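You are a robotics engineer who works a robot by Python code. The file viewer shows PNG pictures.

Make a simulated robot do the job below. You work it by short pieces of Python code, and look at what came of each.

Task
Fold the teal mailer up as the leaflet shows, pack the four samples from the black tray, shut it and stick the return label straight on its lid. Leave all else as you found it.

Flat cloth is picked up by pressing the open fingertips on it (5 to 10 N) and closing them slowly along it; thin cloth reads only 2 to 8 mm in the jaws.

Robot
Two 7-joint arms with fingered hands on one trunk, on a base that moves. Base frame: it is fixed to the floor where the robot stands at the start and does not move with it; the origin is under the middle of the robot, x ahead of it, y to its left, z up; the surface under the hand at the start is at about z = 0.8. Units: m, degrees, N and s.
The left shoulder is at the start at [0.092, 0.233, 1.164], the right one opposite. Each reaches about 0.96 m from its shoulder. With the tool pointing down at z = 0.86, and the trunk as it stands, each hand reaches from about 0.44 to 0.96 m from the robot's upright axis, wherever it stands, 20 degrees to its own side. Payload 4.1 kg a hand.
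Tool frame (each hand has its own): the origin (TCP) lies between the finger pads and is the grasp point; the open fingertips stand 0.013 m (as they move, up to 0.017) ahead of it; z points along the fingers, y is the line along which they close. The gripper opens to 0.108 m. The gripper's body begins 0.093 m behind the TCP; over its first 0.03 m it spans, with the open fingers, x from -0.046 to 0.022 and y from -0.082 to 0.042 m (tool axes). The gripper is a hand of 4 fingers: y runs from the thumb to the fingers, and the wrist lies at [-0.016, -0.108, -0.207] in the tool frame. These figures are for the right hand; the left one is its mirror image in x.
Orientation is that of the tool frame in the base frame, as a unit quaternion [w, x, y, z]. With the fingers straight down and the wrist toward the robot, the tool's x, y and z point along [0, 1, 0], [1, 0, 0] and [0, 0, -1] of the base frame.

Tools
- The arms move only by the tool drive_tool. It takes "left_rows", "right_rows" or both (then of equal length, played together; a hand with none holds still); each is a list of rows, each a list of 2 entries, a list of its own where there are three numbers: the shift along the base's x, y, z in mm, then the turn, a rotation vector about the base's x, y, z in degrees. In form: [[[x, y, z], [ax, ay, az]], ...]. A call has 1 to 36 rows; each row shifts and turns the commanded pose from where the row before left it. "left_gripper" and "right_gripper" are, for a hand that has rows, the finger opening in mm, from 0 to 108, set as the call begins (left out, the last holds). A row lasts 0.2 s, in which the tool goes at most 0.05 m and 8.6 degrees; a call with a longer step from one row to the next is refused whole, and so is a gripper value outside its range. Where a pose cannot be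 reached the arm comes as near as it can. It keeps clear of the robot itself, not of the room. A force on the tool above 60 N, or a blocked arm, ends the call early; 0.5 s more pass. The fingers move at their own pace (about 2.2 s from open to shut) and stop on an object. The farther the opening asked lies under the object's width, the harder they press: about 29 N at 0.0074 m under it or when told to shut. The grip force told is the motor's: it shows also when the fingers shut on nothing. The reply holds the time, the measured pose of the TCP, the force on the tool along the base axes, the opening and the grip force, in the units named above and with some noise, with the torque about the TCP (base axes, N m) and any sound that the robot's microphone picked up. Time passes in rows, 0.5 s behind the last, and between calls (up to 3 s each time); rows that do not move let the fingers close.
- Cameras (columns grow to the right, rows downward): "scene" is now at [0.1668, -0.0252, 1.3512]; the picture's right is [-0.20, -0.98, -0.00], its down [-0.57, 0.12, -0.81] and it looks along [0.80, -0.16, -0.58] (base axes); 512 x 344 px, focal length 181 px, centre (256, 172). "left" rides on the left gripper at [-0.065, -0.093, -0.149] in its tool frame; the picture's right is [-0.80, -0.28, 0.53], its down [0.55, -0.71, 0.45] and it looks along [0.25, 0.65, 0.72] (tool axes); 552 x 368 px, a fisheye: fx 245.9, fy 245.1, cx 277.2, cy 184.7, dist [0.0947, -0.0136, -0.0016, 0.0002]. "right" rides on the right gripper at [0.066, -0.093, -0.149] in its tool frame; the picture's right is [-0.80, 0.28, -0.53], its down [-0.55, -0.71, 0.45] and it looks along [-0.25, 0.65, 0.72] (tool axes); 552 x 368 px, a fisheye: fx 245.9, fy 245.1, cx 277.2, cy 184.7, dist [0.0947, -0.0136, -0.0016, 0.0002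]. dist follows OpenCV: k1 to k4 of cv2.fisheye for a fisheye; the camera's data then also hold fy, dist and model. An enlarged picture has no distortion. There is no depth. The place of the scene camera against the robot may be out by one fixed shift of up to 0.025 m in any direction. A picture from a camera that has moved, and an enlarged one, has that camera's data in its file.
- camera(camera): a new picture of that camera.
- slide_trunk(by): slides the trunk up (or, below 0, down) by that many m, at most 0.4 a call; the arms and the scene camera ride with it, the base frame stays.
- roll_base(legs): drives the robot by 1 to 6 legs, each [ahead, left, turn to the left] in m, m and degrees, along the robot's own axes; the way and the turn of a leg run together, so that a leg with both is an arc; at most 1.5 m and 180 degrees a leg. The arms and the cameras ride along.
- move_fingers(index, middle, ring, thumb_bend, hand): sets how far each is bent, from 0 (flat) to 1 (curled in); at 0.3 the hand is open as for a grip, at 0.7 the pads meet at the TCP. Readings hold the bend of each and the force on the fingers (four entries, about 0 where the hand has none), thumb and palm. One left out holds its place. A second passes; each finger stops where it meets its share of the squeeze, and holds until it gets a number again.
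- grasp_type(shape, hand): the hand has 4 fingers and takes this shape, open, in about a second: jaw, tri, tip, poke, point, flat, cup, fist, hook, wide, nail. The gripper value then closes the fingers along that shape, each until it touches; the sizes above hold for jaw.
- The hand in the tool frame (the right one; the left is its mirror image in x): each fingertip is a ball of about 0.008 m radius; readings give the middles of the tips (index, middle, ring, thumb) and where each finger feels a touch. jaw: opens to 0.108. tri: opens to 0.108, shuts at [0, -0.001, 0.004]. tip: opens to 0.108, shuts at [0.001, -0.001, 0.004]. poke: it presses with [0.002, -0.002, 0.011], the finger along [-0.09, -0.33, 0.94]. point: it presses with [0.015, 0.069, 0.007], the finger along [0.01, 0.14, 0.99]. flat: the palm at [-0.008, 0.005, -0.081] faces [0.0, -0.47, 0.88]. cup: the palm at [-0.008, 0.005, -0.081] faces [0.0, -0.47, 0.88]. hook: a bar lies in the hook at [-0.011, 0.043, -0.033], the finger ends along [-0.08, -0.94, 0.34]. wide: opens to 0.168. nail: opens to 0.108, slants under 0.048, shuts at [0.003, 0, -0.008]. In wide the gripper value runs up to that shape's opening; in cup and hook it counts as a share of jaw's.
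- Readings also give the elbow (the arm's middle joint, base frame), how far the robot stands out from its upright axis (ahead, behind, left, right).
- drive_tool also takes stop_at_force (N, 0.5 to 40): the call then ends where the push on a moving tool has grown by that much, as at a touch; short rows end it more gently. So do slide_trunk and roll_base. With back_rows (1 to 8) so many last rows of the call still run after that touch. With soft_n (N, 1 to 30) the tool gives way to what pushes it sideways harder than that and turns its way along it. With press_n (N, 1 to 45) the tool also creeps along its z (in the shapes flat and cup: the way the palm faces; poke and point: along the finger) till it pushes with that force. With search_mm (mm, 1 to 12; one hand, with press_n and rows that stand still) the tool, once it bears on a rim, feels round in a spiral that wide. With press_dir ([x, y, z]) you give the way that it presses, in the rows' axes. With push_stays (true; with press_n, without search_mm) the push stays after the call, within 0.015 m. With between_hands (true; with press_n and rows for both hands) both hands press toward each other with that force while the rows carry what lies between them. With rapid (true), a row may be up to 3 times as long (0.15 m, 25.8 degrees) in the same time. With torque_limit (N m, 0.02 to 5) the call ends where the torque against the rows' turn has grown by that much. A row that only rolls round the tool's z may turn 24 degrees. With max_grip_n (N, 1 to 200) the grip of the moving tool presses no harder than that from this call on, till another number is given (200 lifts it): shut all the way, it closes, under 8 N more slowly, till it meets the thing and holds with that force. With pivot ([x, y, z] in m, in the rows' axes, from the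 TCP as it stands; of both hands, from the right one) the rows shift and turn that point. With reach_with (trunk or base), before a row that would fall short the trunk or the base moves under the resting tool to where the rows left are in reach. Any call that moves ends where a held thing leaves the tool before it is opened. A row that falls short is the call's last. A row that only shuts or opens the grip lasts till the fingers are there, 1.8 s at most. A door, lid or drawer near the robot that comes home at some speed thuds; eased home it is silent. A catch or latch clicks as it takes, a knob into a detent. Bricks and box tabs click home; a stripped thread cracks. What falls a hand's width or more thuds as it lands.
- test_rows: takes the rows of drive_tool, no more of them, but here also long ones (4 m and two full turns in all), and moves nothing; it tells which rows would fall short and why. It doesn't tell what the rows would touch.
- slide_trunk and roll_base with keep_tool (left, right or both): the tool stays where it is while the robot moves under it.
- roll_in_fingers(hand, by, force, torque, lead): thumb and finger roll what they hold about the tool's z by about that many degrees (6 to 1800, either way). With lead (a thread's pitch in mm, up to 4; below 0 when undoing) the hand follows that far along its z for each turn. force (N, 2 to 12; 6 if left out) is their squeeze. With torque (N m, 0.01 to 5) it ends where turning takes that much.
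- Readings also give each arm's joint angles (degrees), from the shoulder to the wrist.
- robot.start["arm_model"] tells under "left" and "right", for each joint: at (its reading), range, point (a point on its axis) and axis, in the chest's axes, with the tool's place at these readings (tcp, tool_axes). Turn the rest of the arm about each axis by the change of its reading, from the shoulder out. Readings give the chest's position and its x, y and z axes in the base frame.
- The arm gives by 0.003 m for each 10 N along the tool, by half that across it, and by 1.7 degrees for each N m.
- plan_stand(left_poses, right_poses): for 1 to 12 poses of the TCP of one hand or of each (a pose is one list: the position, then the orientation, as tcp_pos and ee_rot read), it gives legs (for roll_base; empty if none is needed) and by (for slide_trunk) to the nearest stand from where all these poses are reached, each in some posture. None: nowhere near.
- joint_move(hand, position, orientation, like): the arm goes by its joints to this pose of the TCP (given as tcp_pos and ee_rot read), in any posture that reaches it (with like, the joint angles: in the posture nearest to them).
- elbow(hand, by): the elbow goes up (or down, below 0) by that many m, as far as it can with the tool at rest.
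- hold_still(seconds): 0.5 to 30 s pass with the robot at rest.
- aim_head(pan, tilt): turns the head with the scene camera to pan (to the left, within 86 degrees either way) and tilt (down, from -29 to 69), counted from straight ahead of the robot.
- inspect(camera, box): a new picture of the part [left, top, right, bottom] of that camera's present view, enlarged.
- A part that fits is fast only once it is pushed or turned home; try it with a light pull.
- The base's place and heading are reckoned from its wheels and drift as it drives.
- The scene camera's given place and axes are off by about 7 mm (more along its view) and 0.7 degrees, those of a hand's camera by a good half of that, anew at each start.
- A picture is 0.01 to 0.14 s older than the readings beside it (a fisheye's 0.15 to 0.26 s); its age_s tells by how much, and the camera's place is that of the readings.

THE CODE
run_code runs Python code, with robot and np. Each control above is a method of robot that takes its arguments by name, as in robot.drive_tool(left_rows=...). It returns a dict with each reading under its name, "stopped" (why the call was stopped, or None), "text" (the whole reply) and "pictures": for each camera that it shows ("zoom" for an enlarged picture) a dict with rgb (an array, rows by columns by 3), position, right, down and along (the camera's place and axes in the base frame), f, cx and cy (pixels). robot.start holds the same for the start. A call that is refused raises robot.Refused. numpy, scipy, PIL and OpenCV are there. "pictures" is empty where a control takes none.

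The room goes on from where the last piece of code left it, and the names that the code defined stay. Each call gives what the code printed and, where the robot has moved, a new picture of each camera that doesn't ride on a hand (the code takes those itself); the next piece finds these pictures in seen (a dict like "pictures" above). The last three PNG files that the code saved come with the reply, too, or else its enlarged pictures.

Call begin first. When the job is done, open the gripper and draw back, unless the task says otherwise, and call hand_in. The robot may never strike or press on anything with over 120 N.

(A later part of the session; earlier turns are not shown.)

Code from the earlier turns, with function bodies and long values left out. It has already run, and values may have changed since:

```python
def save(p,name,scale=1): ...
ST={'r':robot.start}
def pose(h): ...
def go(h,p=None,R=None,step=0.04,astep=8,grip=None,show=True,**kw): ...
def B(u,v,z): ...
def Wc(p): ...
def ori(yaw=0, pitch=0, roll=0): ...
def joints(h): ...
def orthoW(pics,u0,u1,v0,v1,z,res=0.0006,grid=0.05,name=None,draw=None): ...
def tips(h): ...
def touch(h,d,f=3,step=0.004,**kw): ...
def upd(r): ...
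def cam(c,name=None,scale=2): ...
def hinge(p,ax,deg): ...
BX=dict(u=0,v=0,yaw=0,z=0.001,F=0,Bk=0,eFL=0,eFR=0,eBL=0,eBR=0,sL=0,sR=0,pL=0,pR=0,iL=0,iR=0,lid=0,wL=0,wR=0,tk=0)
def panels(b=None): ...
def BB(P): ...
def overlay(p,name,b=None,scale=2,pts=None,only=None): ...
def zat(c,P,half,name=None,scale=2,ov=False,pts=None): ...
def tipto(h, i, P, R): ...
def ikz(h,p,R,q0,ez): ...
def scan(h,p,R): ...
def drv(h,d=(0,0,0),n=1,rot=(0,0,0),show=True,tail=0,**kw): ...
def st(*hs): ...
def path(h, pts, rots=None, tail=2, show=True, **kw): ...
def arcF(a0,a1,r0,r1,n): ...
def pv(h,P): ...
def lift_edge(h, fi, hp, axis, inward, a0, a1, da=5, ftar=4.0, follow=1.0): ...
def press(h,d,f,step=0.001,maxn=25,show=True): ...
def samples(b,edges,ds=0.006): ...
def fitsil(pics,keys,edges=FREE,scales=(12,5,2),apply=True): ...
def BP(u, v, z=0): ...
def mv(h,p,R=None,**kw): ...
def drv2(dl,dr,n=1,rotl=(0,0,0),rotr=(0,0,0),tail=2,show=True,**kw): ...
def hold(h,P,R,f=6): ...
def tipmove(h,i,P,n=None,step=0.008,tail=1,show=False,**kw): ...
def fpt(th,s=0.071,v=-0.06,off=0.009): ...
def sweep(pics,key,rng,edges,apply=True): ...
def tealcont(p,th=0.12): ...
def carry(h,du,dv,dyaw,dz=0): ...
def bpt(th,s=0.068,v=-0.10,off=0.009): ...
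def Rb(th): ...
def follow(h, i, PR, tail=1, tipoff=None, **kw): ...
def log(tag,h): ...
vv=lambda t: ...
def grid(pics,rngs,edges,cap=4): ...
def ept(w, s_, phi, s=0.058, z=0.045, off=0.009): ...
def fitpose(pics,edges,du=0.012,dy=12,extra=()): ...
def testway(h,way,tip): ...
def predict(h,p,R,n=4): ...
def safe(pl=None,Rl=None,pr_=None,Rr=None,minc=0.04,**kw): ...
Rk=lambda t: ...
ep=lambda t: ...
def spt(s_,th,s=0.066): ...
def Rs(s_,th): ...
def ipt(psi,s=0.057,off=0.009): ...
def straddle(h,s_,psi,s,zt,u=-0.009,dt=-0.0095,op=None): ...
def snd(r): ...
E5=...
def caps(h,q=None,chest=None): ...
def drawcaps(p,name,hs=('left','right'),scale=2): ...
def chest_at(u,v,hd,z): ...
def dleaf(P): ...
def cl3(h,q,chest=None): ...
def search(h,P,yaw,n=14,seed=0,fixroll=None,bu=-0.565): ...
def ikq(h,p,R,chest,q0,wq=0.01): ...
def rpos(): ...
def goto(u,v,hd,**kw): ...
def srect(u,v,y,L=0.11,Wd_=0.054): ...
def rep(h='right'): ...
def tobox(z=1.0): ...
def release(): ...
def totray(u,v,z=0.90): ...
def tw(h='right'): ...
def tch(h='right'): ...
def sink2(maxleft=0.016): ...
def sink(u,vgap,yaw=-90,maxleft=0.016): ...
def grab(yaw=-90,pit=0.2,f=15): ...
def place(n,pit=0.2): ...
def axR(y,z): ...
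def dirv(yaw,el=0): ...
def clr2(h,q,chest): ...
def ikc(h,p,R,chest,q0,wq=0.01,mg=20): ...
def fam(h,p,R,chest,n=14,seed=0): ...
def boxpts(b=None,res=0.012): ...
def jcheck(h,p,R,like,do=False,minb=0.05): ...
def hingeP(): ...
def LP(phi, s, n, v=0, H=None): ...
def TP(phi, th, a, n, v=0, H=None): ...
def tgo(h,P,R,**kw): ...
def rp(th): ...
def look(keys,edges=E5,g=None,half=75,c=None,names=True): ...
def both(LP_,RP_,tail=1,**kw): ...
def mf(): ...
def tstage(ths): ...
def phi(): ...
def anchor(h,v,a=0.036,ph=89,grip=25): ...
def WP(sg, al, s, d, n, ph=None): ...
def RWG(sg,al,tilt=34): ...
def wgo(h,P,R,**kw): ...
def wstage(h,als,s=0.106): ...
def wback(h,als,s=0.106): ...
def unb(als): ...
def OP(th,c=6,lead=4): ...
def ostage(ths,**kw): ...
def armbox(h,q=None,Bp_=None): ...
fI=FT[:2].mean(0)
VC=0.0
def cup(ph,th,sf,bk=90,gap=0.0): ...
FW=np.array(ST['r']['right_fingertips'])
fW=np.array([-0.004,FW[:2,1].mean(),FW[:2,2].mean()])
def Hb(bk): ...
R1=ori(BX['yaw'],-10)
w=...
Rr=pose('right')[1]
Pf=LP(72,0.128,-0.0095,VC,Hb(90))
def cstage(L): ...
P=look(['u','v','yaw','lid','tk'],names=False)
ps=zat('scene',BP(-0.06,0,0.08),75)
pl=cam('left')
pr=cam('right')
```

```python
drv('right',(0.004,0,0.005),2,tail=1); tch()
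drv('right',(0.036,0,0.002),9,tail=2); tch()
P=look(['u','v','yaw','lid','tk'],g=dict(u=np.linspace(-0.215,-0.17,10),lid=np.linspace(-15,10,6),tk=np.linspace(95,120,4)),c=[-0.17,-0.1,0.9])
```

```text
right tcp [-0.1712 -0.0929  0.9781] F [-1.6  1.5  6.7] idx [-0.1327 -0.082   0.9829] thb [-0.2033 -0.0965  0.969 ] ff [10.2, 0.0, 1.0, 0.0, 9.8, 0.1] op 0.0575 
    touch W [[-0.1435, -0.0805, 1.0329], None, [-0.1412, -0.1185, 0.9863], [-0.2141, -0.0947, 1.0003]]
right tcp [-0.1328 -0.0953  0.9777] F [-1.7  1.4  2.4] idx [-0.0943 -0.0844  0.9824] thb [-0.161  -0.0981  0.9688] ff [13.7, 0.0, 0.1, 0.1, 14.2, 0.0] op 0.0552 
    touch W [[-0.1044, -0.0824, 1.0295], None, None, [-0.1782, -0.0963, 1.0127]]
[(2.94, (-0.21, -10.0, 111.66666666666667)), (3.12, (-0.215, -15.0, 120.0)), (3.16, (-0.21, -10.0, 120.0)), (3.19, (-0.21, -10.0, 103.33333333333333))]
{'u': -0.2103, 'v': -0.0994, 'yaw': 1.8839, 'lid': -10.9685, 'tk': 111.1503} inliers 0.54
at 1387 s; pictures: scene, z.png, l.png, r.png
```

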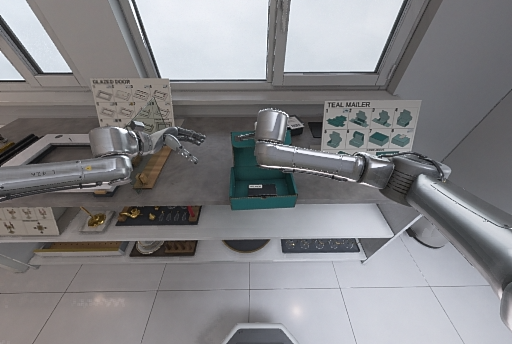

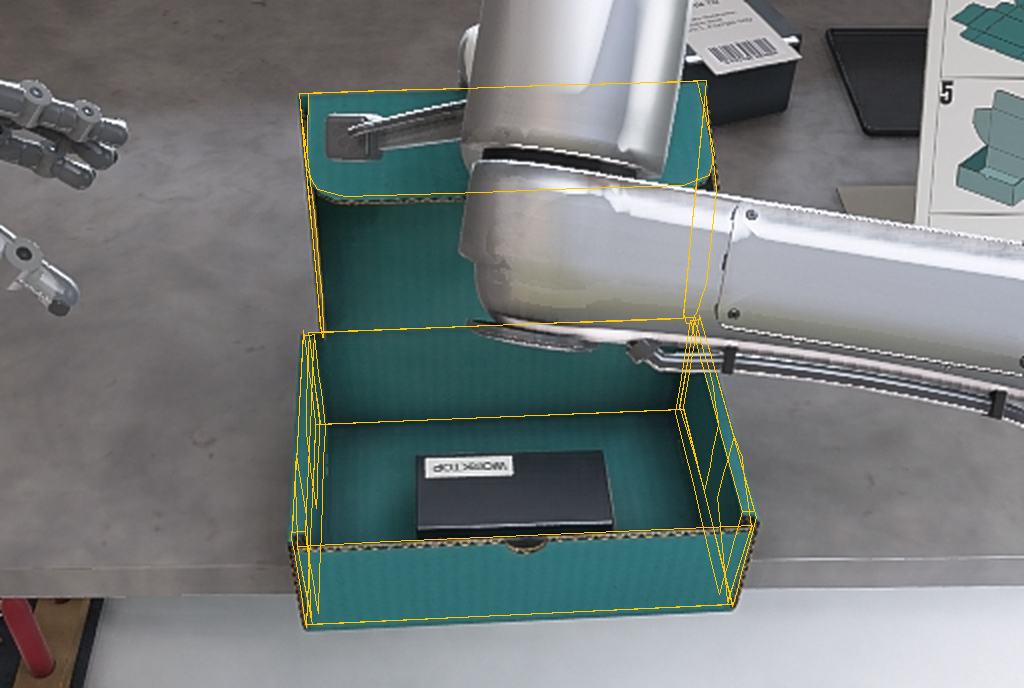

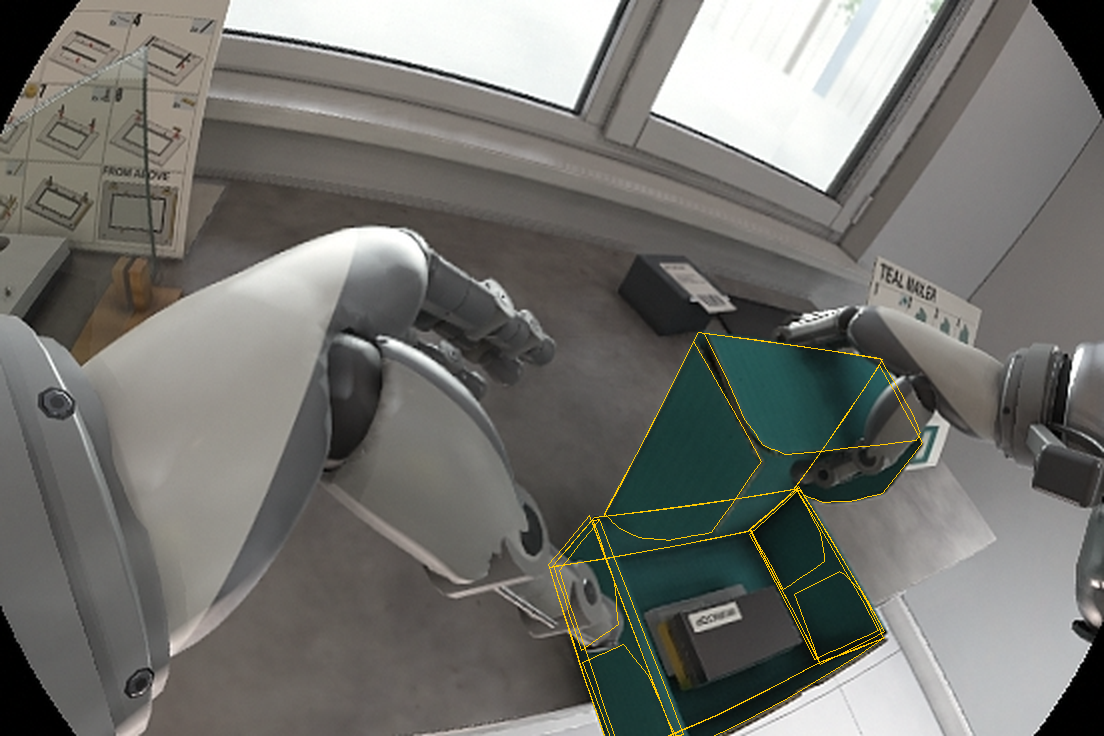

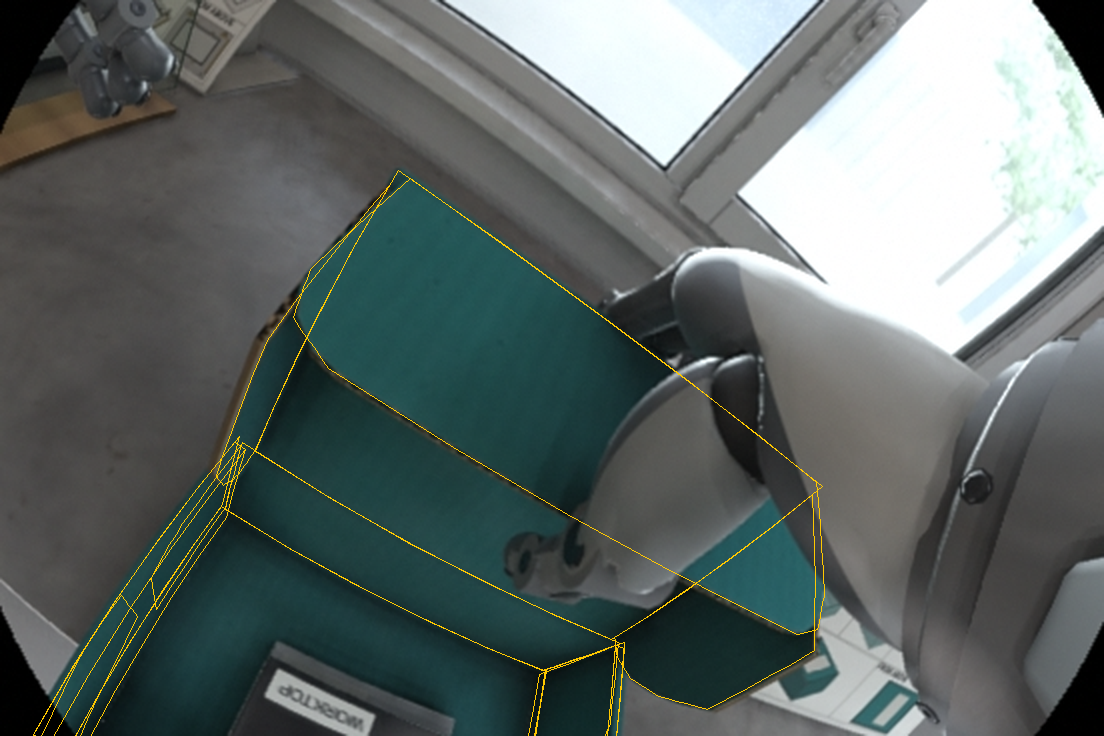

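```python
drv('right',(0,0,0.012),6,right_gripper=108); tch()
drv('right',(-0.008,0,0.04),6,tail=1); tch()
drv('right',(-0.01,0,0.06),4,tail=1); tch()
mv('right',B(-0.27,-0.1,1.12),ori(0),show=False); drv('right',(0,0,0),9,right_gripper=28); joints('right')
BX.update(lid=-5,tk=82)
P=look(['u','v','yaw','F','Bk','lid','tk'],g=dict(u=np.linspace(-0.22,-0.205,4),lid=np.linspace(-15,10,6),tk=np.linspace(70,100,7)),c=[-0.17,-0.1,0.9])
```

```text
right tcp [-0.1326 -0.0947  0.9872] F [ 0.3 -0.4 -0.2] idx [-0.0722 -0.0844  0.998 ] thb [-0.1919 -0.1027  0.9719] ff [0.0, 0.0, 0.1, 0.1, 0.3, 0.1] op 0.1045 
    touch W [None, None, None, None]
right tcp [-0.139  -0.0933  1.0283] F [-0.1 -0.  -0.1] idx [-0.0785 -0.0829  1.0386] thb [-0.1982 -0.1011  1.013 ] ff [0.0, 0.1, 0.1, 0.0, 0.1, 0.0] op 0.1044 
    touch W [None, None, None, None]
right tcp [-0.1506 -0.0939  1.0868] F [ 0.6  0.6 -0.7] idx [-0.0901 -0.0833  1.0971] thb [-0.2098 -0.1018  1.0715] ff [0.0, 0.0, 0.1, 0.0, 0.0, 0.0] op 0.1044 
    touch W [None, None, None, None]
right tcp [-0.2708 -0.1011  1.1217] F [ 0.9  0.1 -0.5] idx [-0.2494 -0.0925  1.1169] thb [-0.2931 -0.1024  1.1193] ff [0.0, 0.1, 0.0, 0.0, 0.1, 0.0] op 0.0266 
   right q [78.3, 36.8, -58.1, 126.5, 55.2, -107.6, 92.8] elbow [-0.391 -0.439  1.22 ] wrist [-0.381 -0.114  1.33 ]
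[(1.72, (-0.21, -10.0, 100.0)), (1.77, (-0.21, -5.0, 95.0)), (1.77, (-0.215, -10.0, 100.0)), (1.81, (-0.21, -5.0, 90.0))]
{'u': -0.2109, 'v': -0.0999, 'yaw': 1.7614, 'F': 86.4551, 'Bk': 88.3363, 'lid': -6.7456, 'tk': 104.3644} inliers 0.72
at 1397 s; pictures: scene, z.png, l.png, r.png
```

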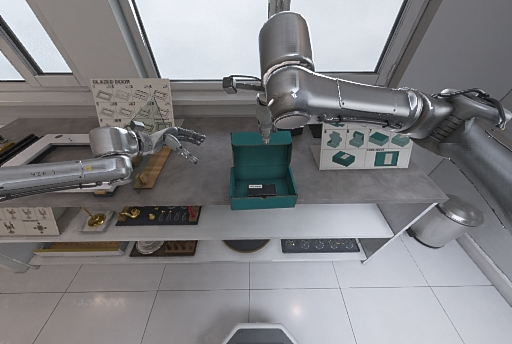

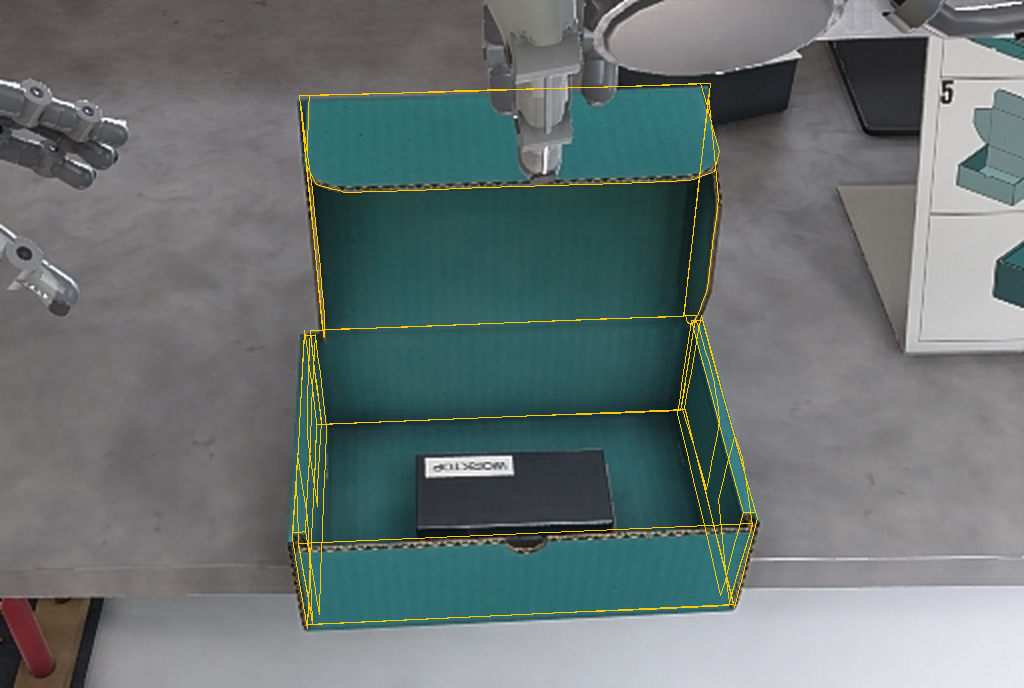

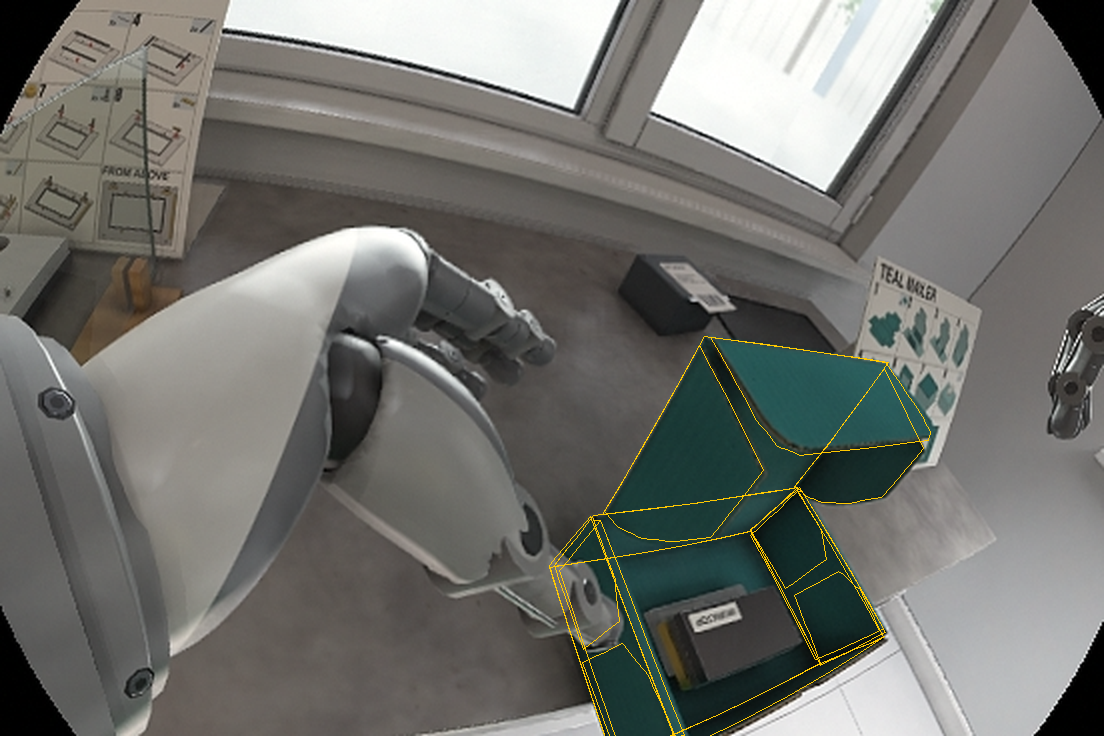

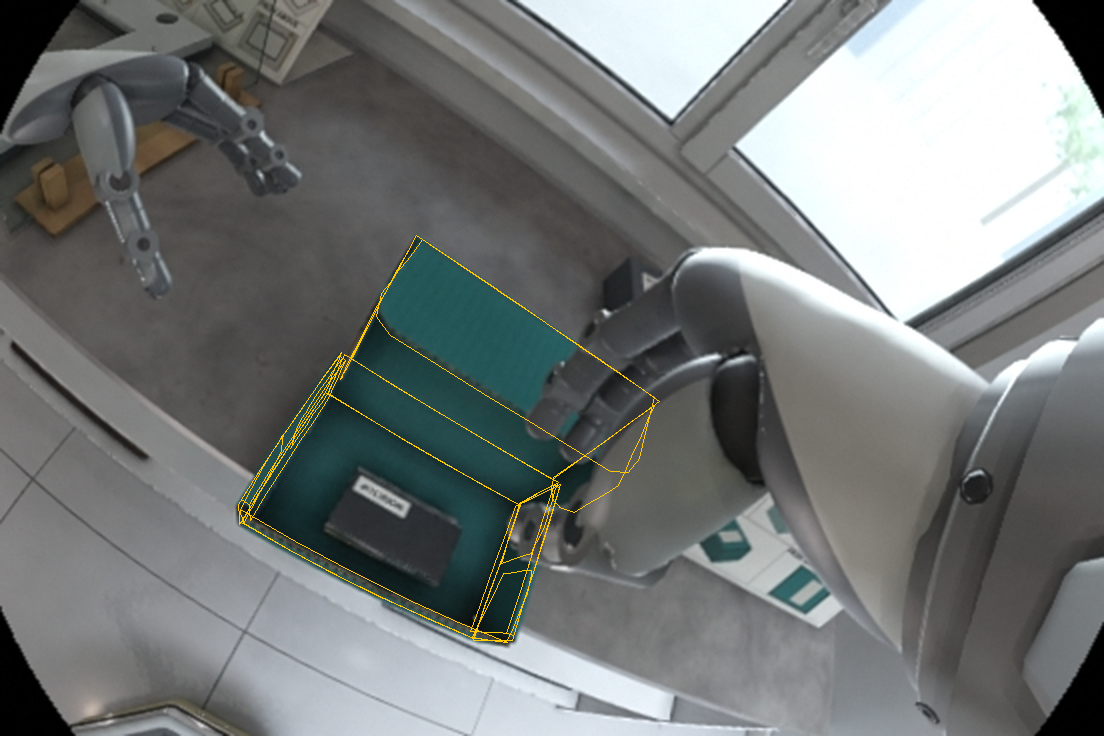

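```python
BX['u']=-0.212
Pw=BP(-0.081,0.005,0.062)
mv('right',BB(Pw+[-0.003,0,0.07]),ori(BX['yaw']),show=False); mv('right',BB(Pw),ori(BX['yaw'])); joints('right')
drv('right',(0,0,0),7,right_gripper=0,max_grip_n=16); tch()
carry('right',0.045,0,0); carry('right',-0.118-BX['u'],-0.098-BX['v'],-BX['yaw']); tch()
drv('right',(0,0,0),5,right_gripper=26)
drv('right',(0,0,0.06),3)
mv('right',B(-0.22,-0.1,1.12),ori(0))
P=look(['u','v','yaw','F','Bk','lid','tk'],g=dict(u=BX['u']+np.linspace(-0.009,0.006,6),v=BX['v']+np.linspace(-0.008,0.008,5),yaw=np.linspace(-5,5,7)))
```

```text
right tcp [-0.2939 -0.0967  0.8631] F [ 0.3  0.2 -0.3] idx [-0.2727 -0.0877  0.8583] thb [-0.3162 -0.0986  0.8607] ff [0.1, 0.0, 0.0, 0.0, 0.0, 0.0] op 0.0266 
   min clearance 0.306
   right q [62.1, 33.8, -87.1, 120.3, 24.3, -88.7, 101.4] elbow [-0.425 -0.452  1.097] wrist [-0.403 -0.113  1.071]
right tcp [-0.2935 -0.0969  0.8631] F [0.7 0.6 0.3] idx [-0.2891 -0.0884  0.8591] thb [-0.3013 -0.0961  0.86  ] ff [8.0, 4.4, 2.7, 0.0, 14.4, 0.0] op 0.0 
    touch W [[-0.2937, -0.0886, 0.8596], [-0.2938, -0.1071, 0.8587], [-0.2924, -0.1237, 0.8626], [-0.2957, -0.0961, 0.8615]]
right tcp [-0.2482 -0.0968  0.8619] F [-0.9 -1.5  0.1] idx [-0.2439 -0.0883  0.8578] thb [-0.2574 -0.0959  0.859 ] ff [8.7, 4.0, 1.3, 0.0, 15.0, 0.0] op 0.0 
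   clear right {}
right tcp [-0.1993 -0.0924  0.8637] F [-1.4  0.3  0.7] idx [-0.1946 -0.0841  0.8597] thb [-0.2085 -0.0913  0.8608] ff [8.5, 3.9, 1.3, 0.0, 15.2, 0.1] op 0.0 
   clear right {}
    touch W [[-0.1991, -0.0829, 0.8591], [-0.1992, -0.1023, 0.86], [-0.2003, -0.1196, 0.8641], [-0.2026, -0.0917, 0.8621]]
right tcp [-0.1988 -0.0926  0.8639] F [0.2 0.3 0.2] idx [-0.1789 -0.0837  0.8594] thb [-0.2194 -0.0935  0.8599] ff [0.1, 0.0, 0.0, 0.0, 0.0, 0.0] op 0.0265 
right tcp [-0.1996 -0.0908  0.9239] F [0.  0.5 0.3] idx [-0.1797 -0.0819  0.9194] thb [-0.2202 -0.0916  0.9199] ff [0.0, 0.0, 0.0, 0.0, 0.1, 0.1] op 0.0265 
right tcp [-0.2193 -0.0998  1.12  ] F [ 0.  -1.1  0. ] idx [-0.1994 -0.0909  1.1154] thb [-0.2399 -0.1007  1.1162] ff [0.0, 0.0, 0.1, 0.1, 0.1, 0.0] op 0.0265 
   min clearance 0.276
[(1.63, (-0.118, -0.10200000000000001, -1.6666666666666665)), (1.64, (-0.121, -0.10200000000000001, -1.6666666666666665)), (1.69, (-0.118, -0.10200000000000001, -3.333333333333333)), (1.71, (-0.118, -0.098, -3.333333333333333))]
{'u': -0.1176, 'v': -0.1003, 'yaw': -2.261, 'F': 86.4536, 'Bk': 86.6149, 'lid': -3.4559, 'tk': 103.3207} inliers 0.76
at 1412 s; pictures: scene, z.png, l.png, r.png
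```

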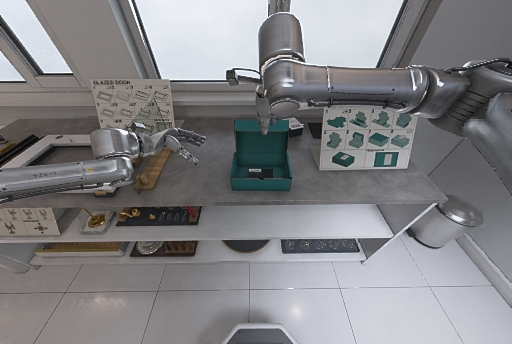

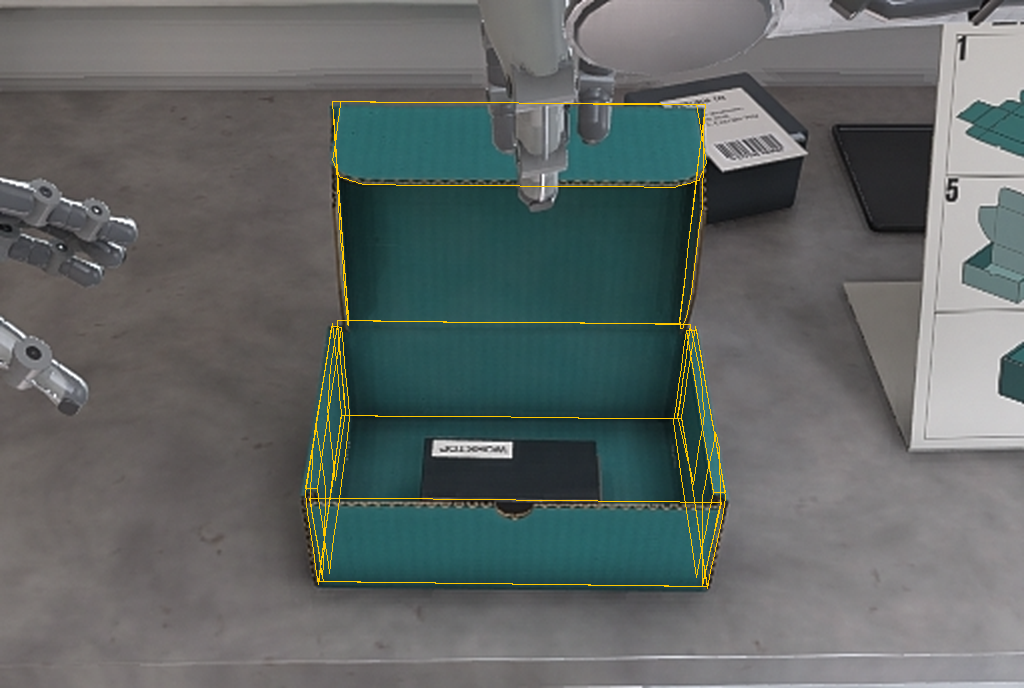

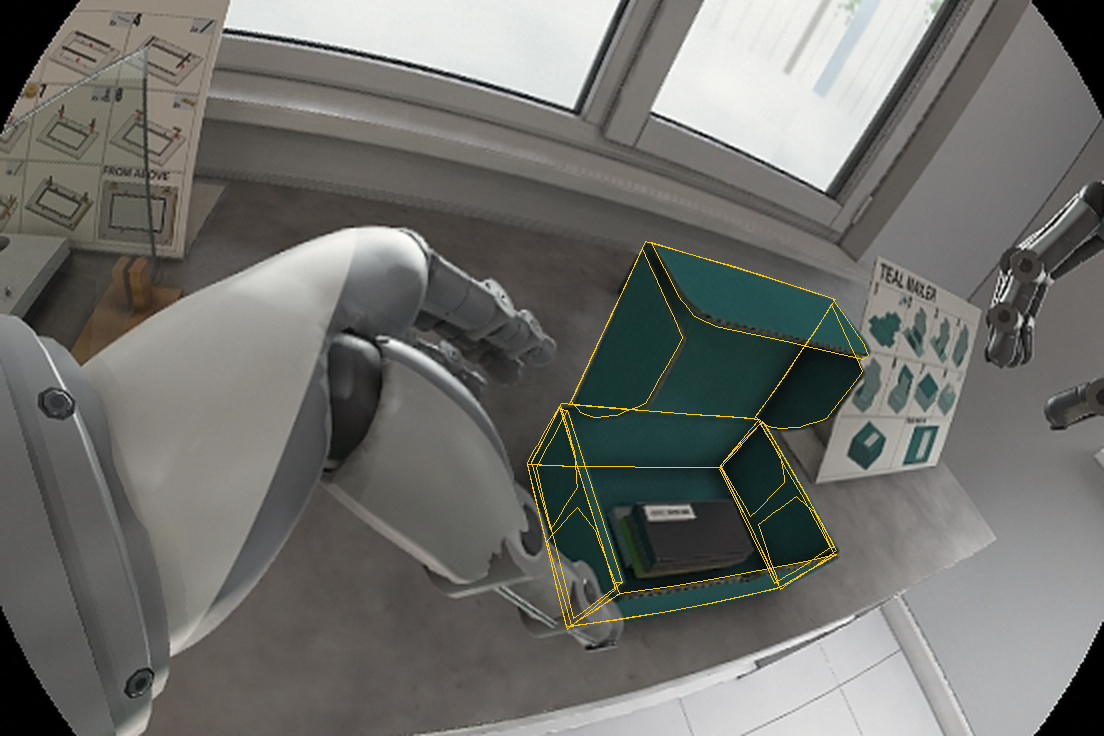

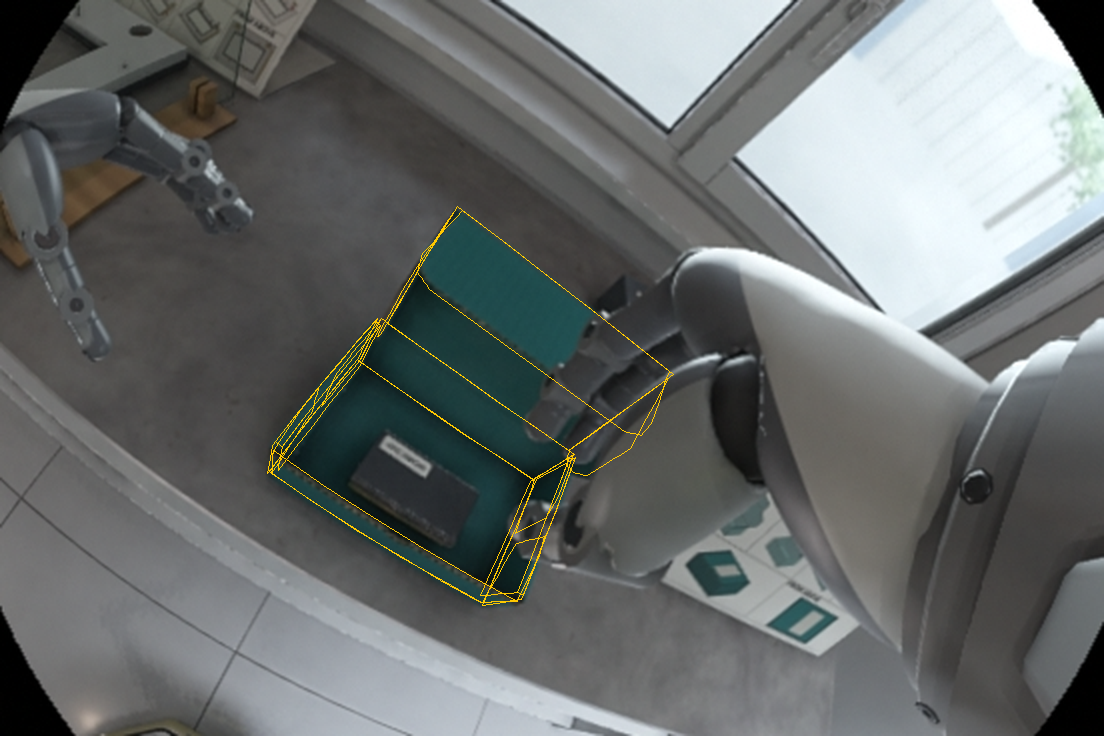

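```python
mv('right',B(-0.17,-0.17,1.13),ori(0,-8),show=False)
zr=zat('right',BP(0,0,0.04),75,'z.png')
rect=lambda z,a,b:[BP(a*s,b*t,z) for s,t in ((1,1),(1,-1),(-1,-1),(-1,1),(1,1))]
orthoW([zr],-0.22,-0.02,-0.24,0.04,0.8505,res=0.00025,grid=0.02,name='o.png',draw=[rect(0,0.0745,0.1127)]); print(Wc(zr['position']))
```

```text
[-0.23903749 -0.10325392  1.29027068]
at 1413 s; pictures: scene, z.png, o.png
```

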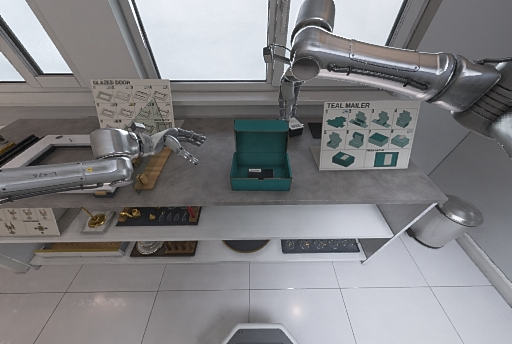

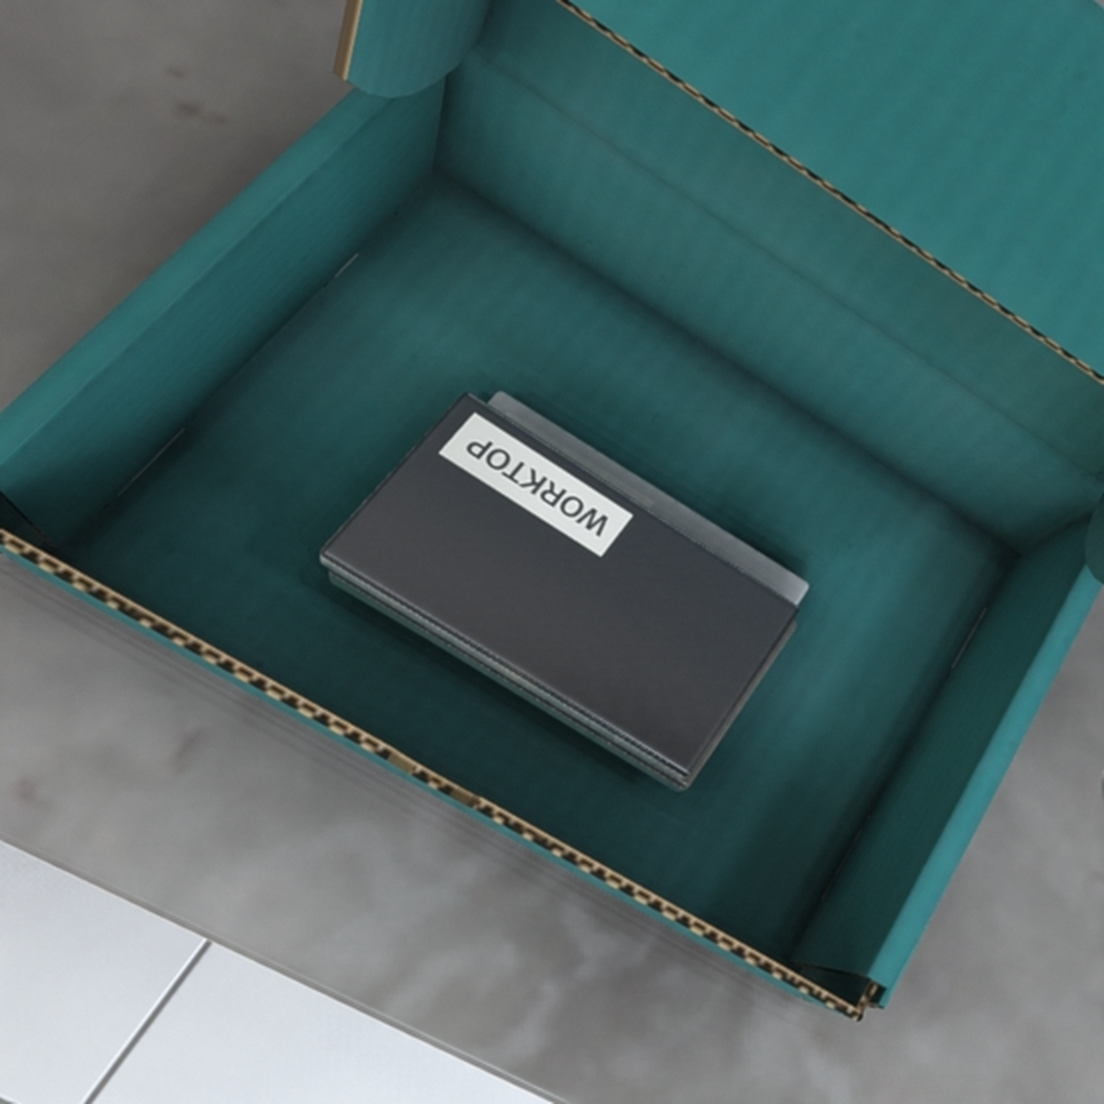

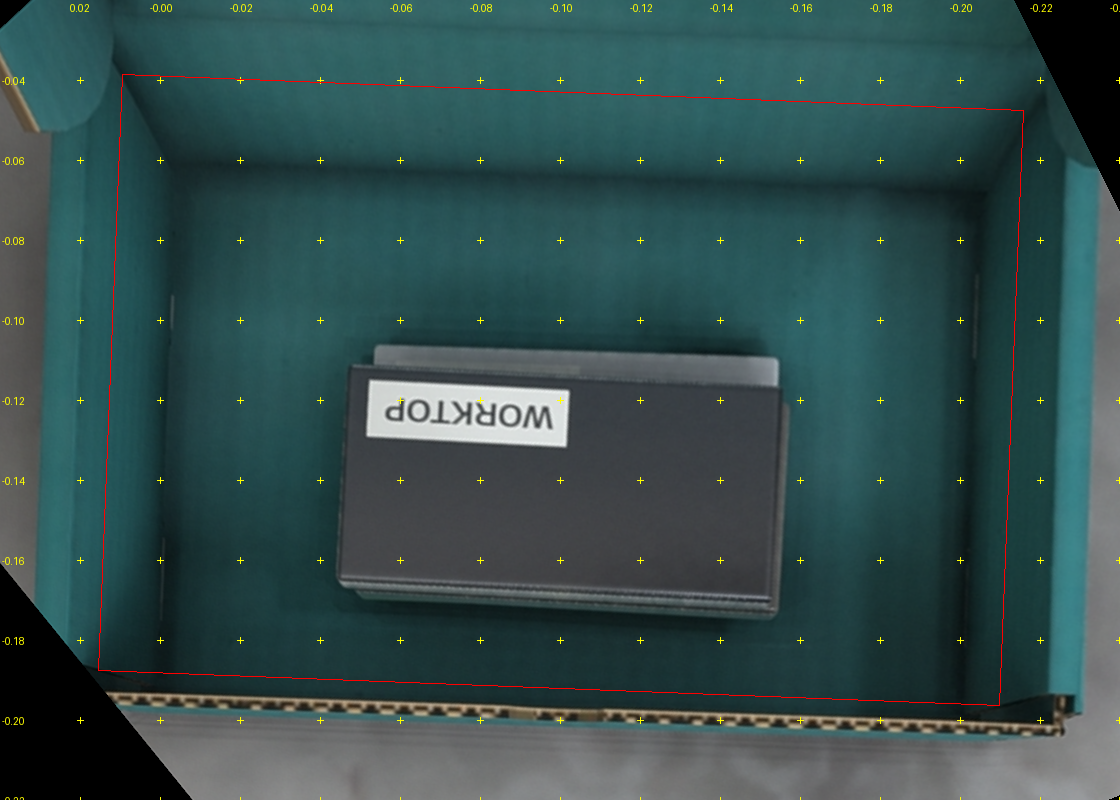

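```python
drv('right',(0,0,0),6,right_gripper=62,show=False); Rs=ori(-2.5,-8)
mv('right',B(-0.215,-0.095,1.06),Rs,show=False); mv('right',B(-0.20,-0.095,0.95),Rs,show=False)
mv('right',B(-0.145,-0.095,0.90),Rs,show=False)
touch('right',(0.005,0,-0.064),f=2.5,step=0.004); st('right'); tch(); print(tips('right').round(3))
cam('right','r.png'); cam('left','l.png');
```

```text
t 1422.7 stopped: None
  right pos [0.4726, -0.2887, 0.837] q [-0.052, 0.763, 0.642, -0.045] F [0.8, 0.0, -0.7] open 0.0601 grip 0.0
right tcp [-0.139  -0.0938  0.837 ] F [ 0.8  0.1 -0.7] idx [-0.1012 -0.0862  0.8272] thb [-0.1784 -0.096   0.8397] ff [0.0, 0.0, 0.1, 0.2, 0.0, 0.1] op 0.0601 
    touch W [None, None, None, None]
[[-0.101 -0.086  0.827]
 [-0.101 -0.106  0.828]
 [-0.101 -0.124  0.832]
 [-0.178 -0.096  0.84 ]]
at 1423 s; pictures: scene, r.png, l.png
```

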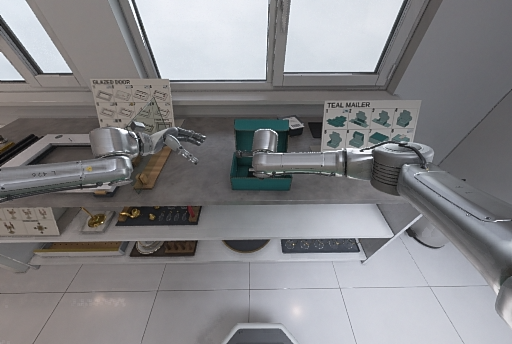

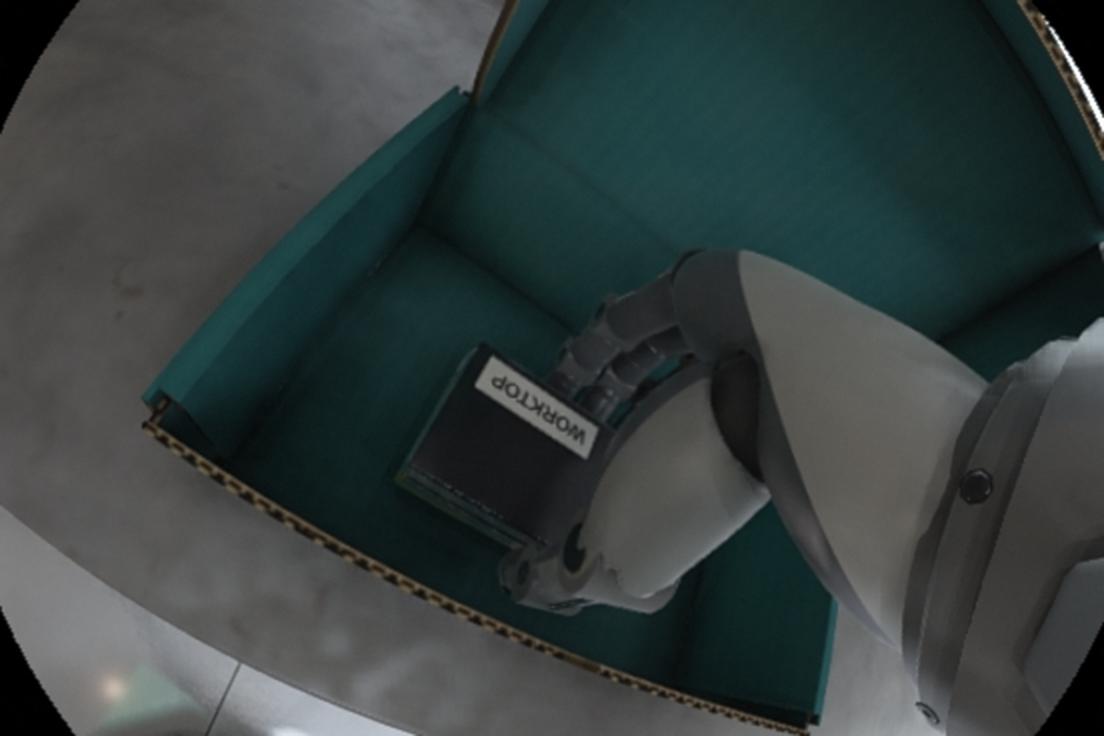

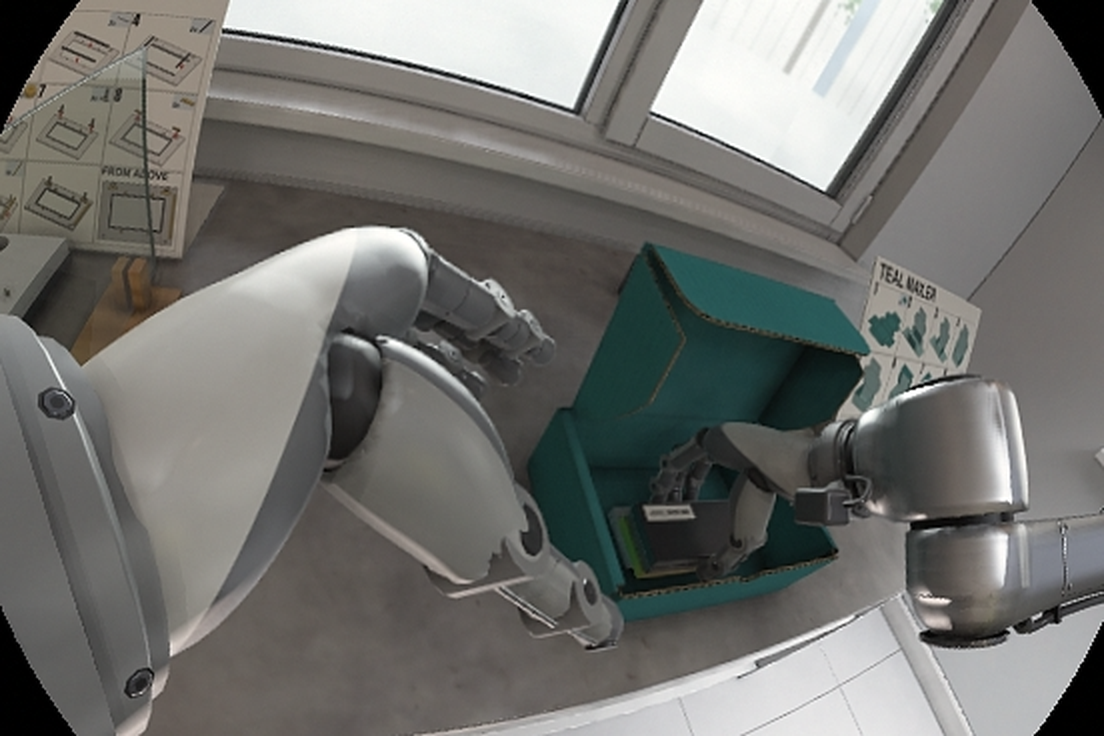

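```python
drv('right',(0.008,0,-0.003),4,tail=1); tch()
p,R=pose('right'); th_=tips('right')[3]; R2=ori(-2.5,-2)
follow('right',3,[(th_+[0.008,0,-0.004],ori(-2.5,-5)),(np.array([-0.1545,th_[1],0.832]),R2)],tail=2); st('right'); tch()
drv('right',(-0.003,0,0),1,show=False); drv('right',(0,0,0.06),5,show=False)
mv('right',B(-0.20,-0.095,0.95),Rs,show=False); mv('right',B(-0.215,-0.095,1.08),Rs,show=False); mv('right',B(-0.17,-0.17,1.13),ori(0,-8),show=False)
zr=zat('right',BP(0,0,0.04),75,'z.png')
orthoW([zr],-0.22,-0.02,-0.24,0.04,0.8505,res=0.00025,grid=0.02,name='o.png',draw=[rect(0,0.0745,0.1127)]);
```

```text
right tcp [-0.1318 -0.0935  0.8337] F [-1.3 -0.6 -0.5] idx [-0.094  -0.0859  0.8239] thb [-0.1716 -0.0957  0.8356] ff [0.0, 0.1, 0.1, 0.0, 0.7, 0.0] op 0.0612 
    touch W [None, None, None, [-0.1639, -0.095, 0.8366]]
right tcp [-0.1151 -0.0941  0.8348] F [-2.9 -1.3  3.1] idx [-0.0766 -0.0862  0.8286] thb [-0.1549 -0.0967  0.8329] ff [0.0, 0.0, 0.1, 0.1, 4.4, 0.1] op 0.0629 
    touch W [None, None, None, [-0.1572, -0.099, 0.8257]]
at 1431 s; pictures: scene, z.png, o.png
```

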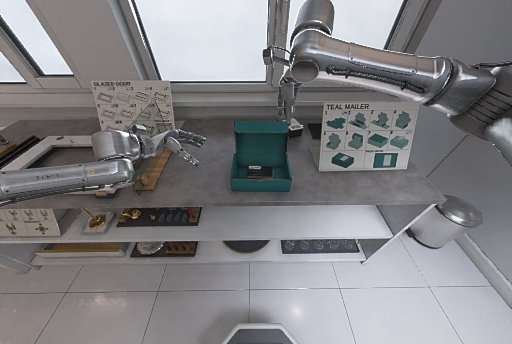

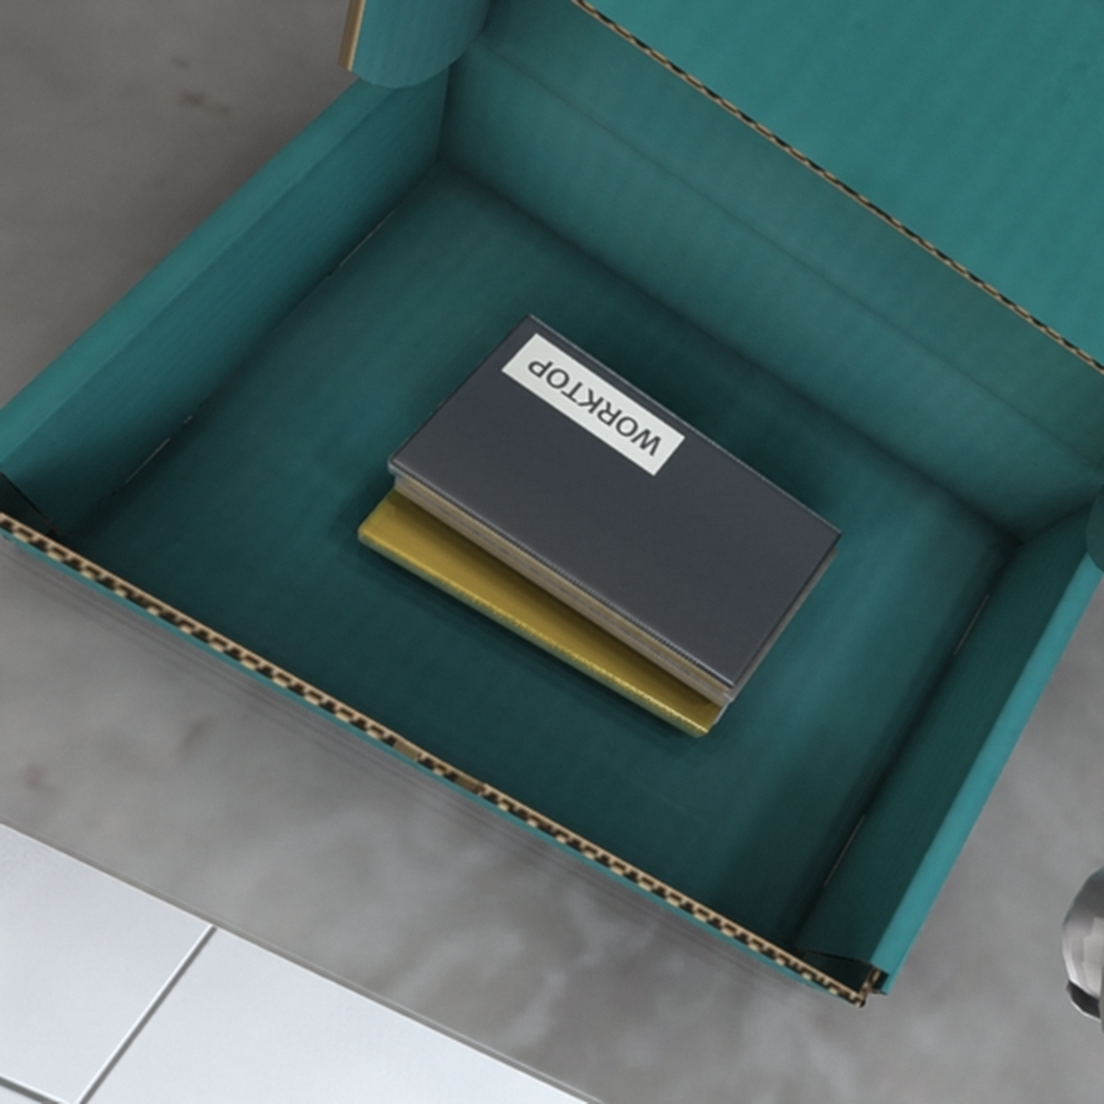

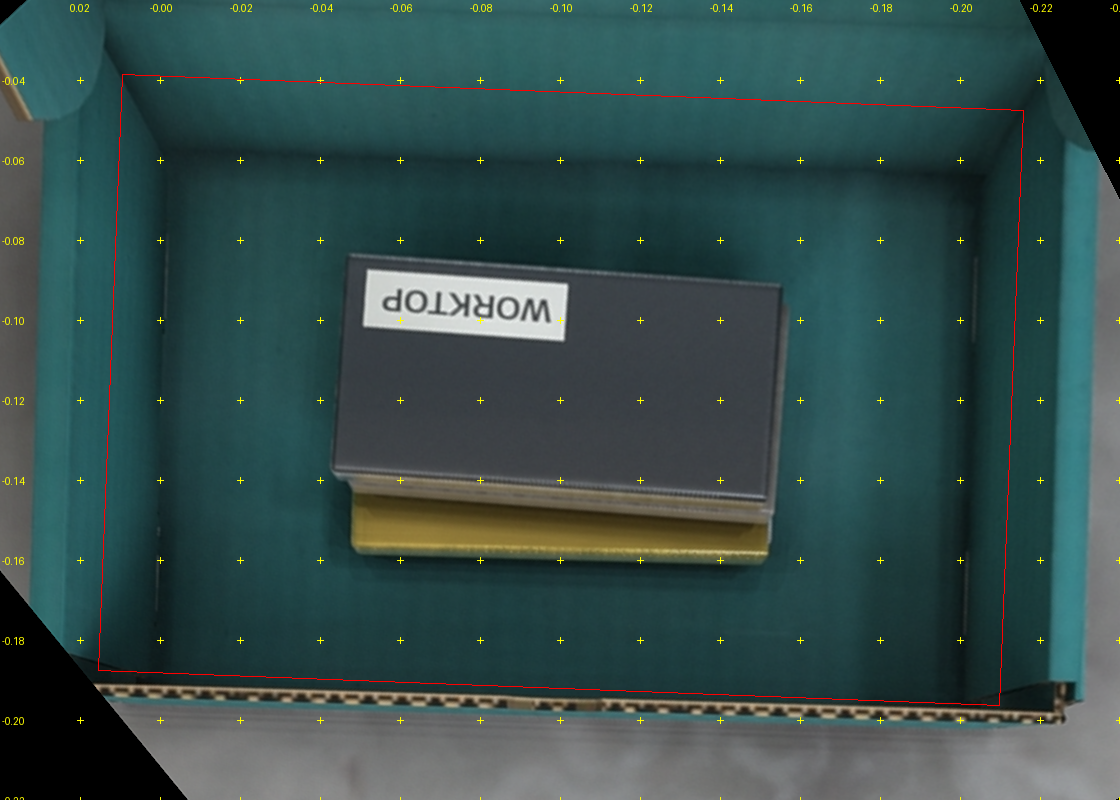

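```python
upd(robot.grasp_type(shape='tri',hand='right')); drv('right',(0,0,0),8,right_gripper=34,show=False)
mv('right',B(-0.2,-0.12,1.12),ori(0,20),show=False)
P=look(['u','v','yaw','Bk','lid','tk'],names=False)
y=BX['yaw']; p0=phi(); th=BX['tk']; Rt=ori(y,70); VA=0.0
mv('right',BB(TP(p0,th,0.13,-0.012,VA)),Rt,show=False); print(armbox('right'))
mv('right',BB(TP(p0,th,0.085,-0.002,VA)),Rt,show=False); print(armbox('right'))
mv('right',BB(TP(p0,th,0.058,0,VA)),Rt); joints('right'); print(armbox('right')); tch()
cam('left','l.png'); cam('right','r.png');
```

```text
{'u': -0.1177, 'v': -0.1004, 'yaw': -2.0704, 'Bk': 87.6474, 'lid': -4.545, 'tk': 98.9398} inliers 0.72
({'fore': 0.208, 'fore2': 0.125, 'wrist': 0.135, 'cam': 0.152}, np.float64(0.889))
({'fore': 0.198, 'fore2': 0.083, 'wrist': 0.102, 'cam': 0.116}, np.float64(0.884))
right tcp [-0.078  -0.1012  1.0296] F [ 0.  -0.1  0.2] idx [-0.0651 -0.0934  1.052 ] thb [-0.0835 -0.1036  1.005 ] ff [0.0, 0.0, 0.0, 0.1, 0.0, 0.1] op 0.0346 
   min clearance 0.254
   right q [68.9, 28.2, -98.1, 84.3, -37.2, -87.5, 122.7] elbow [-0.403 -0.406  1.122] wrist [-0.314 -0.108  1.   ]
({'fore': 0.194, 'fore2': 0.059, 'wrist': 0.089, 'cam': 0.102}, np.float64(0.885))
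    touch W [None, None, None, None]
at 1440 s; pictures: scene, l.png, r.png
```

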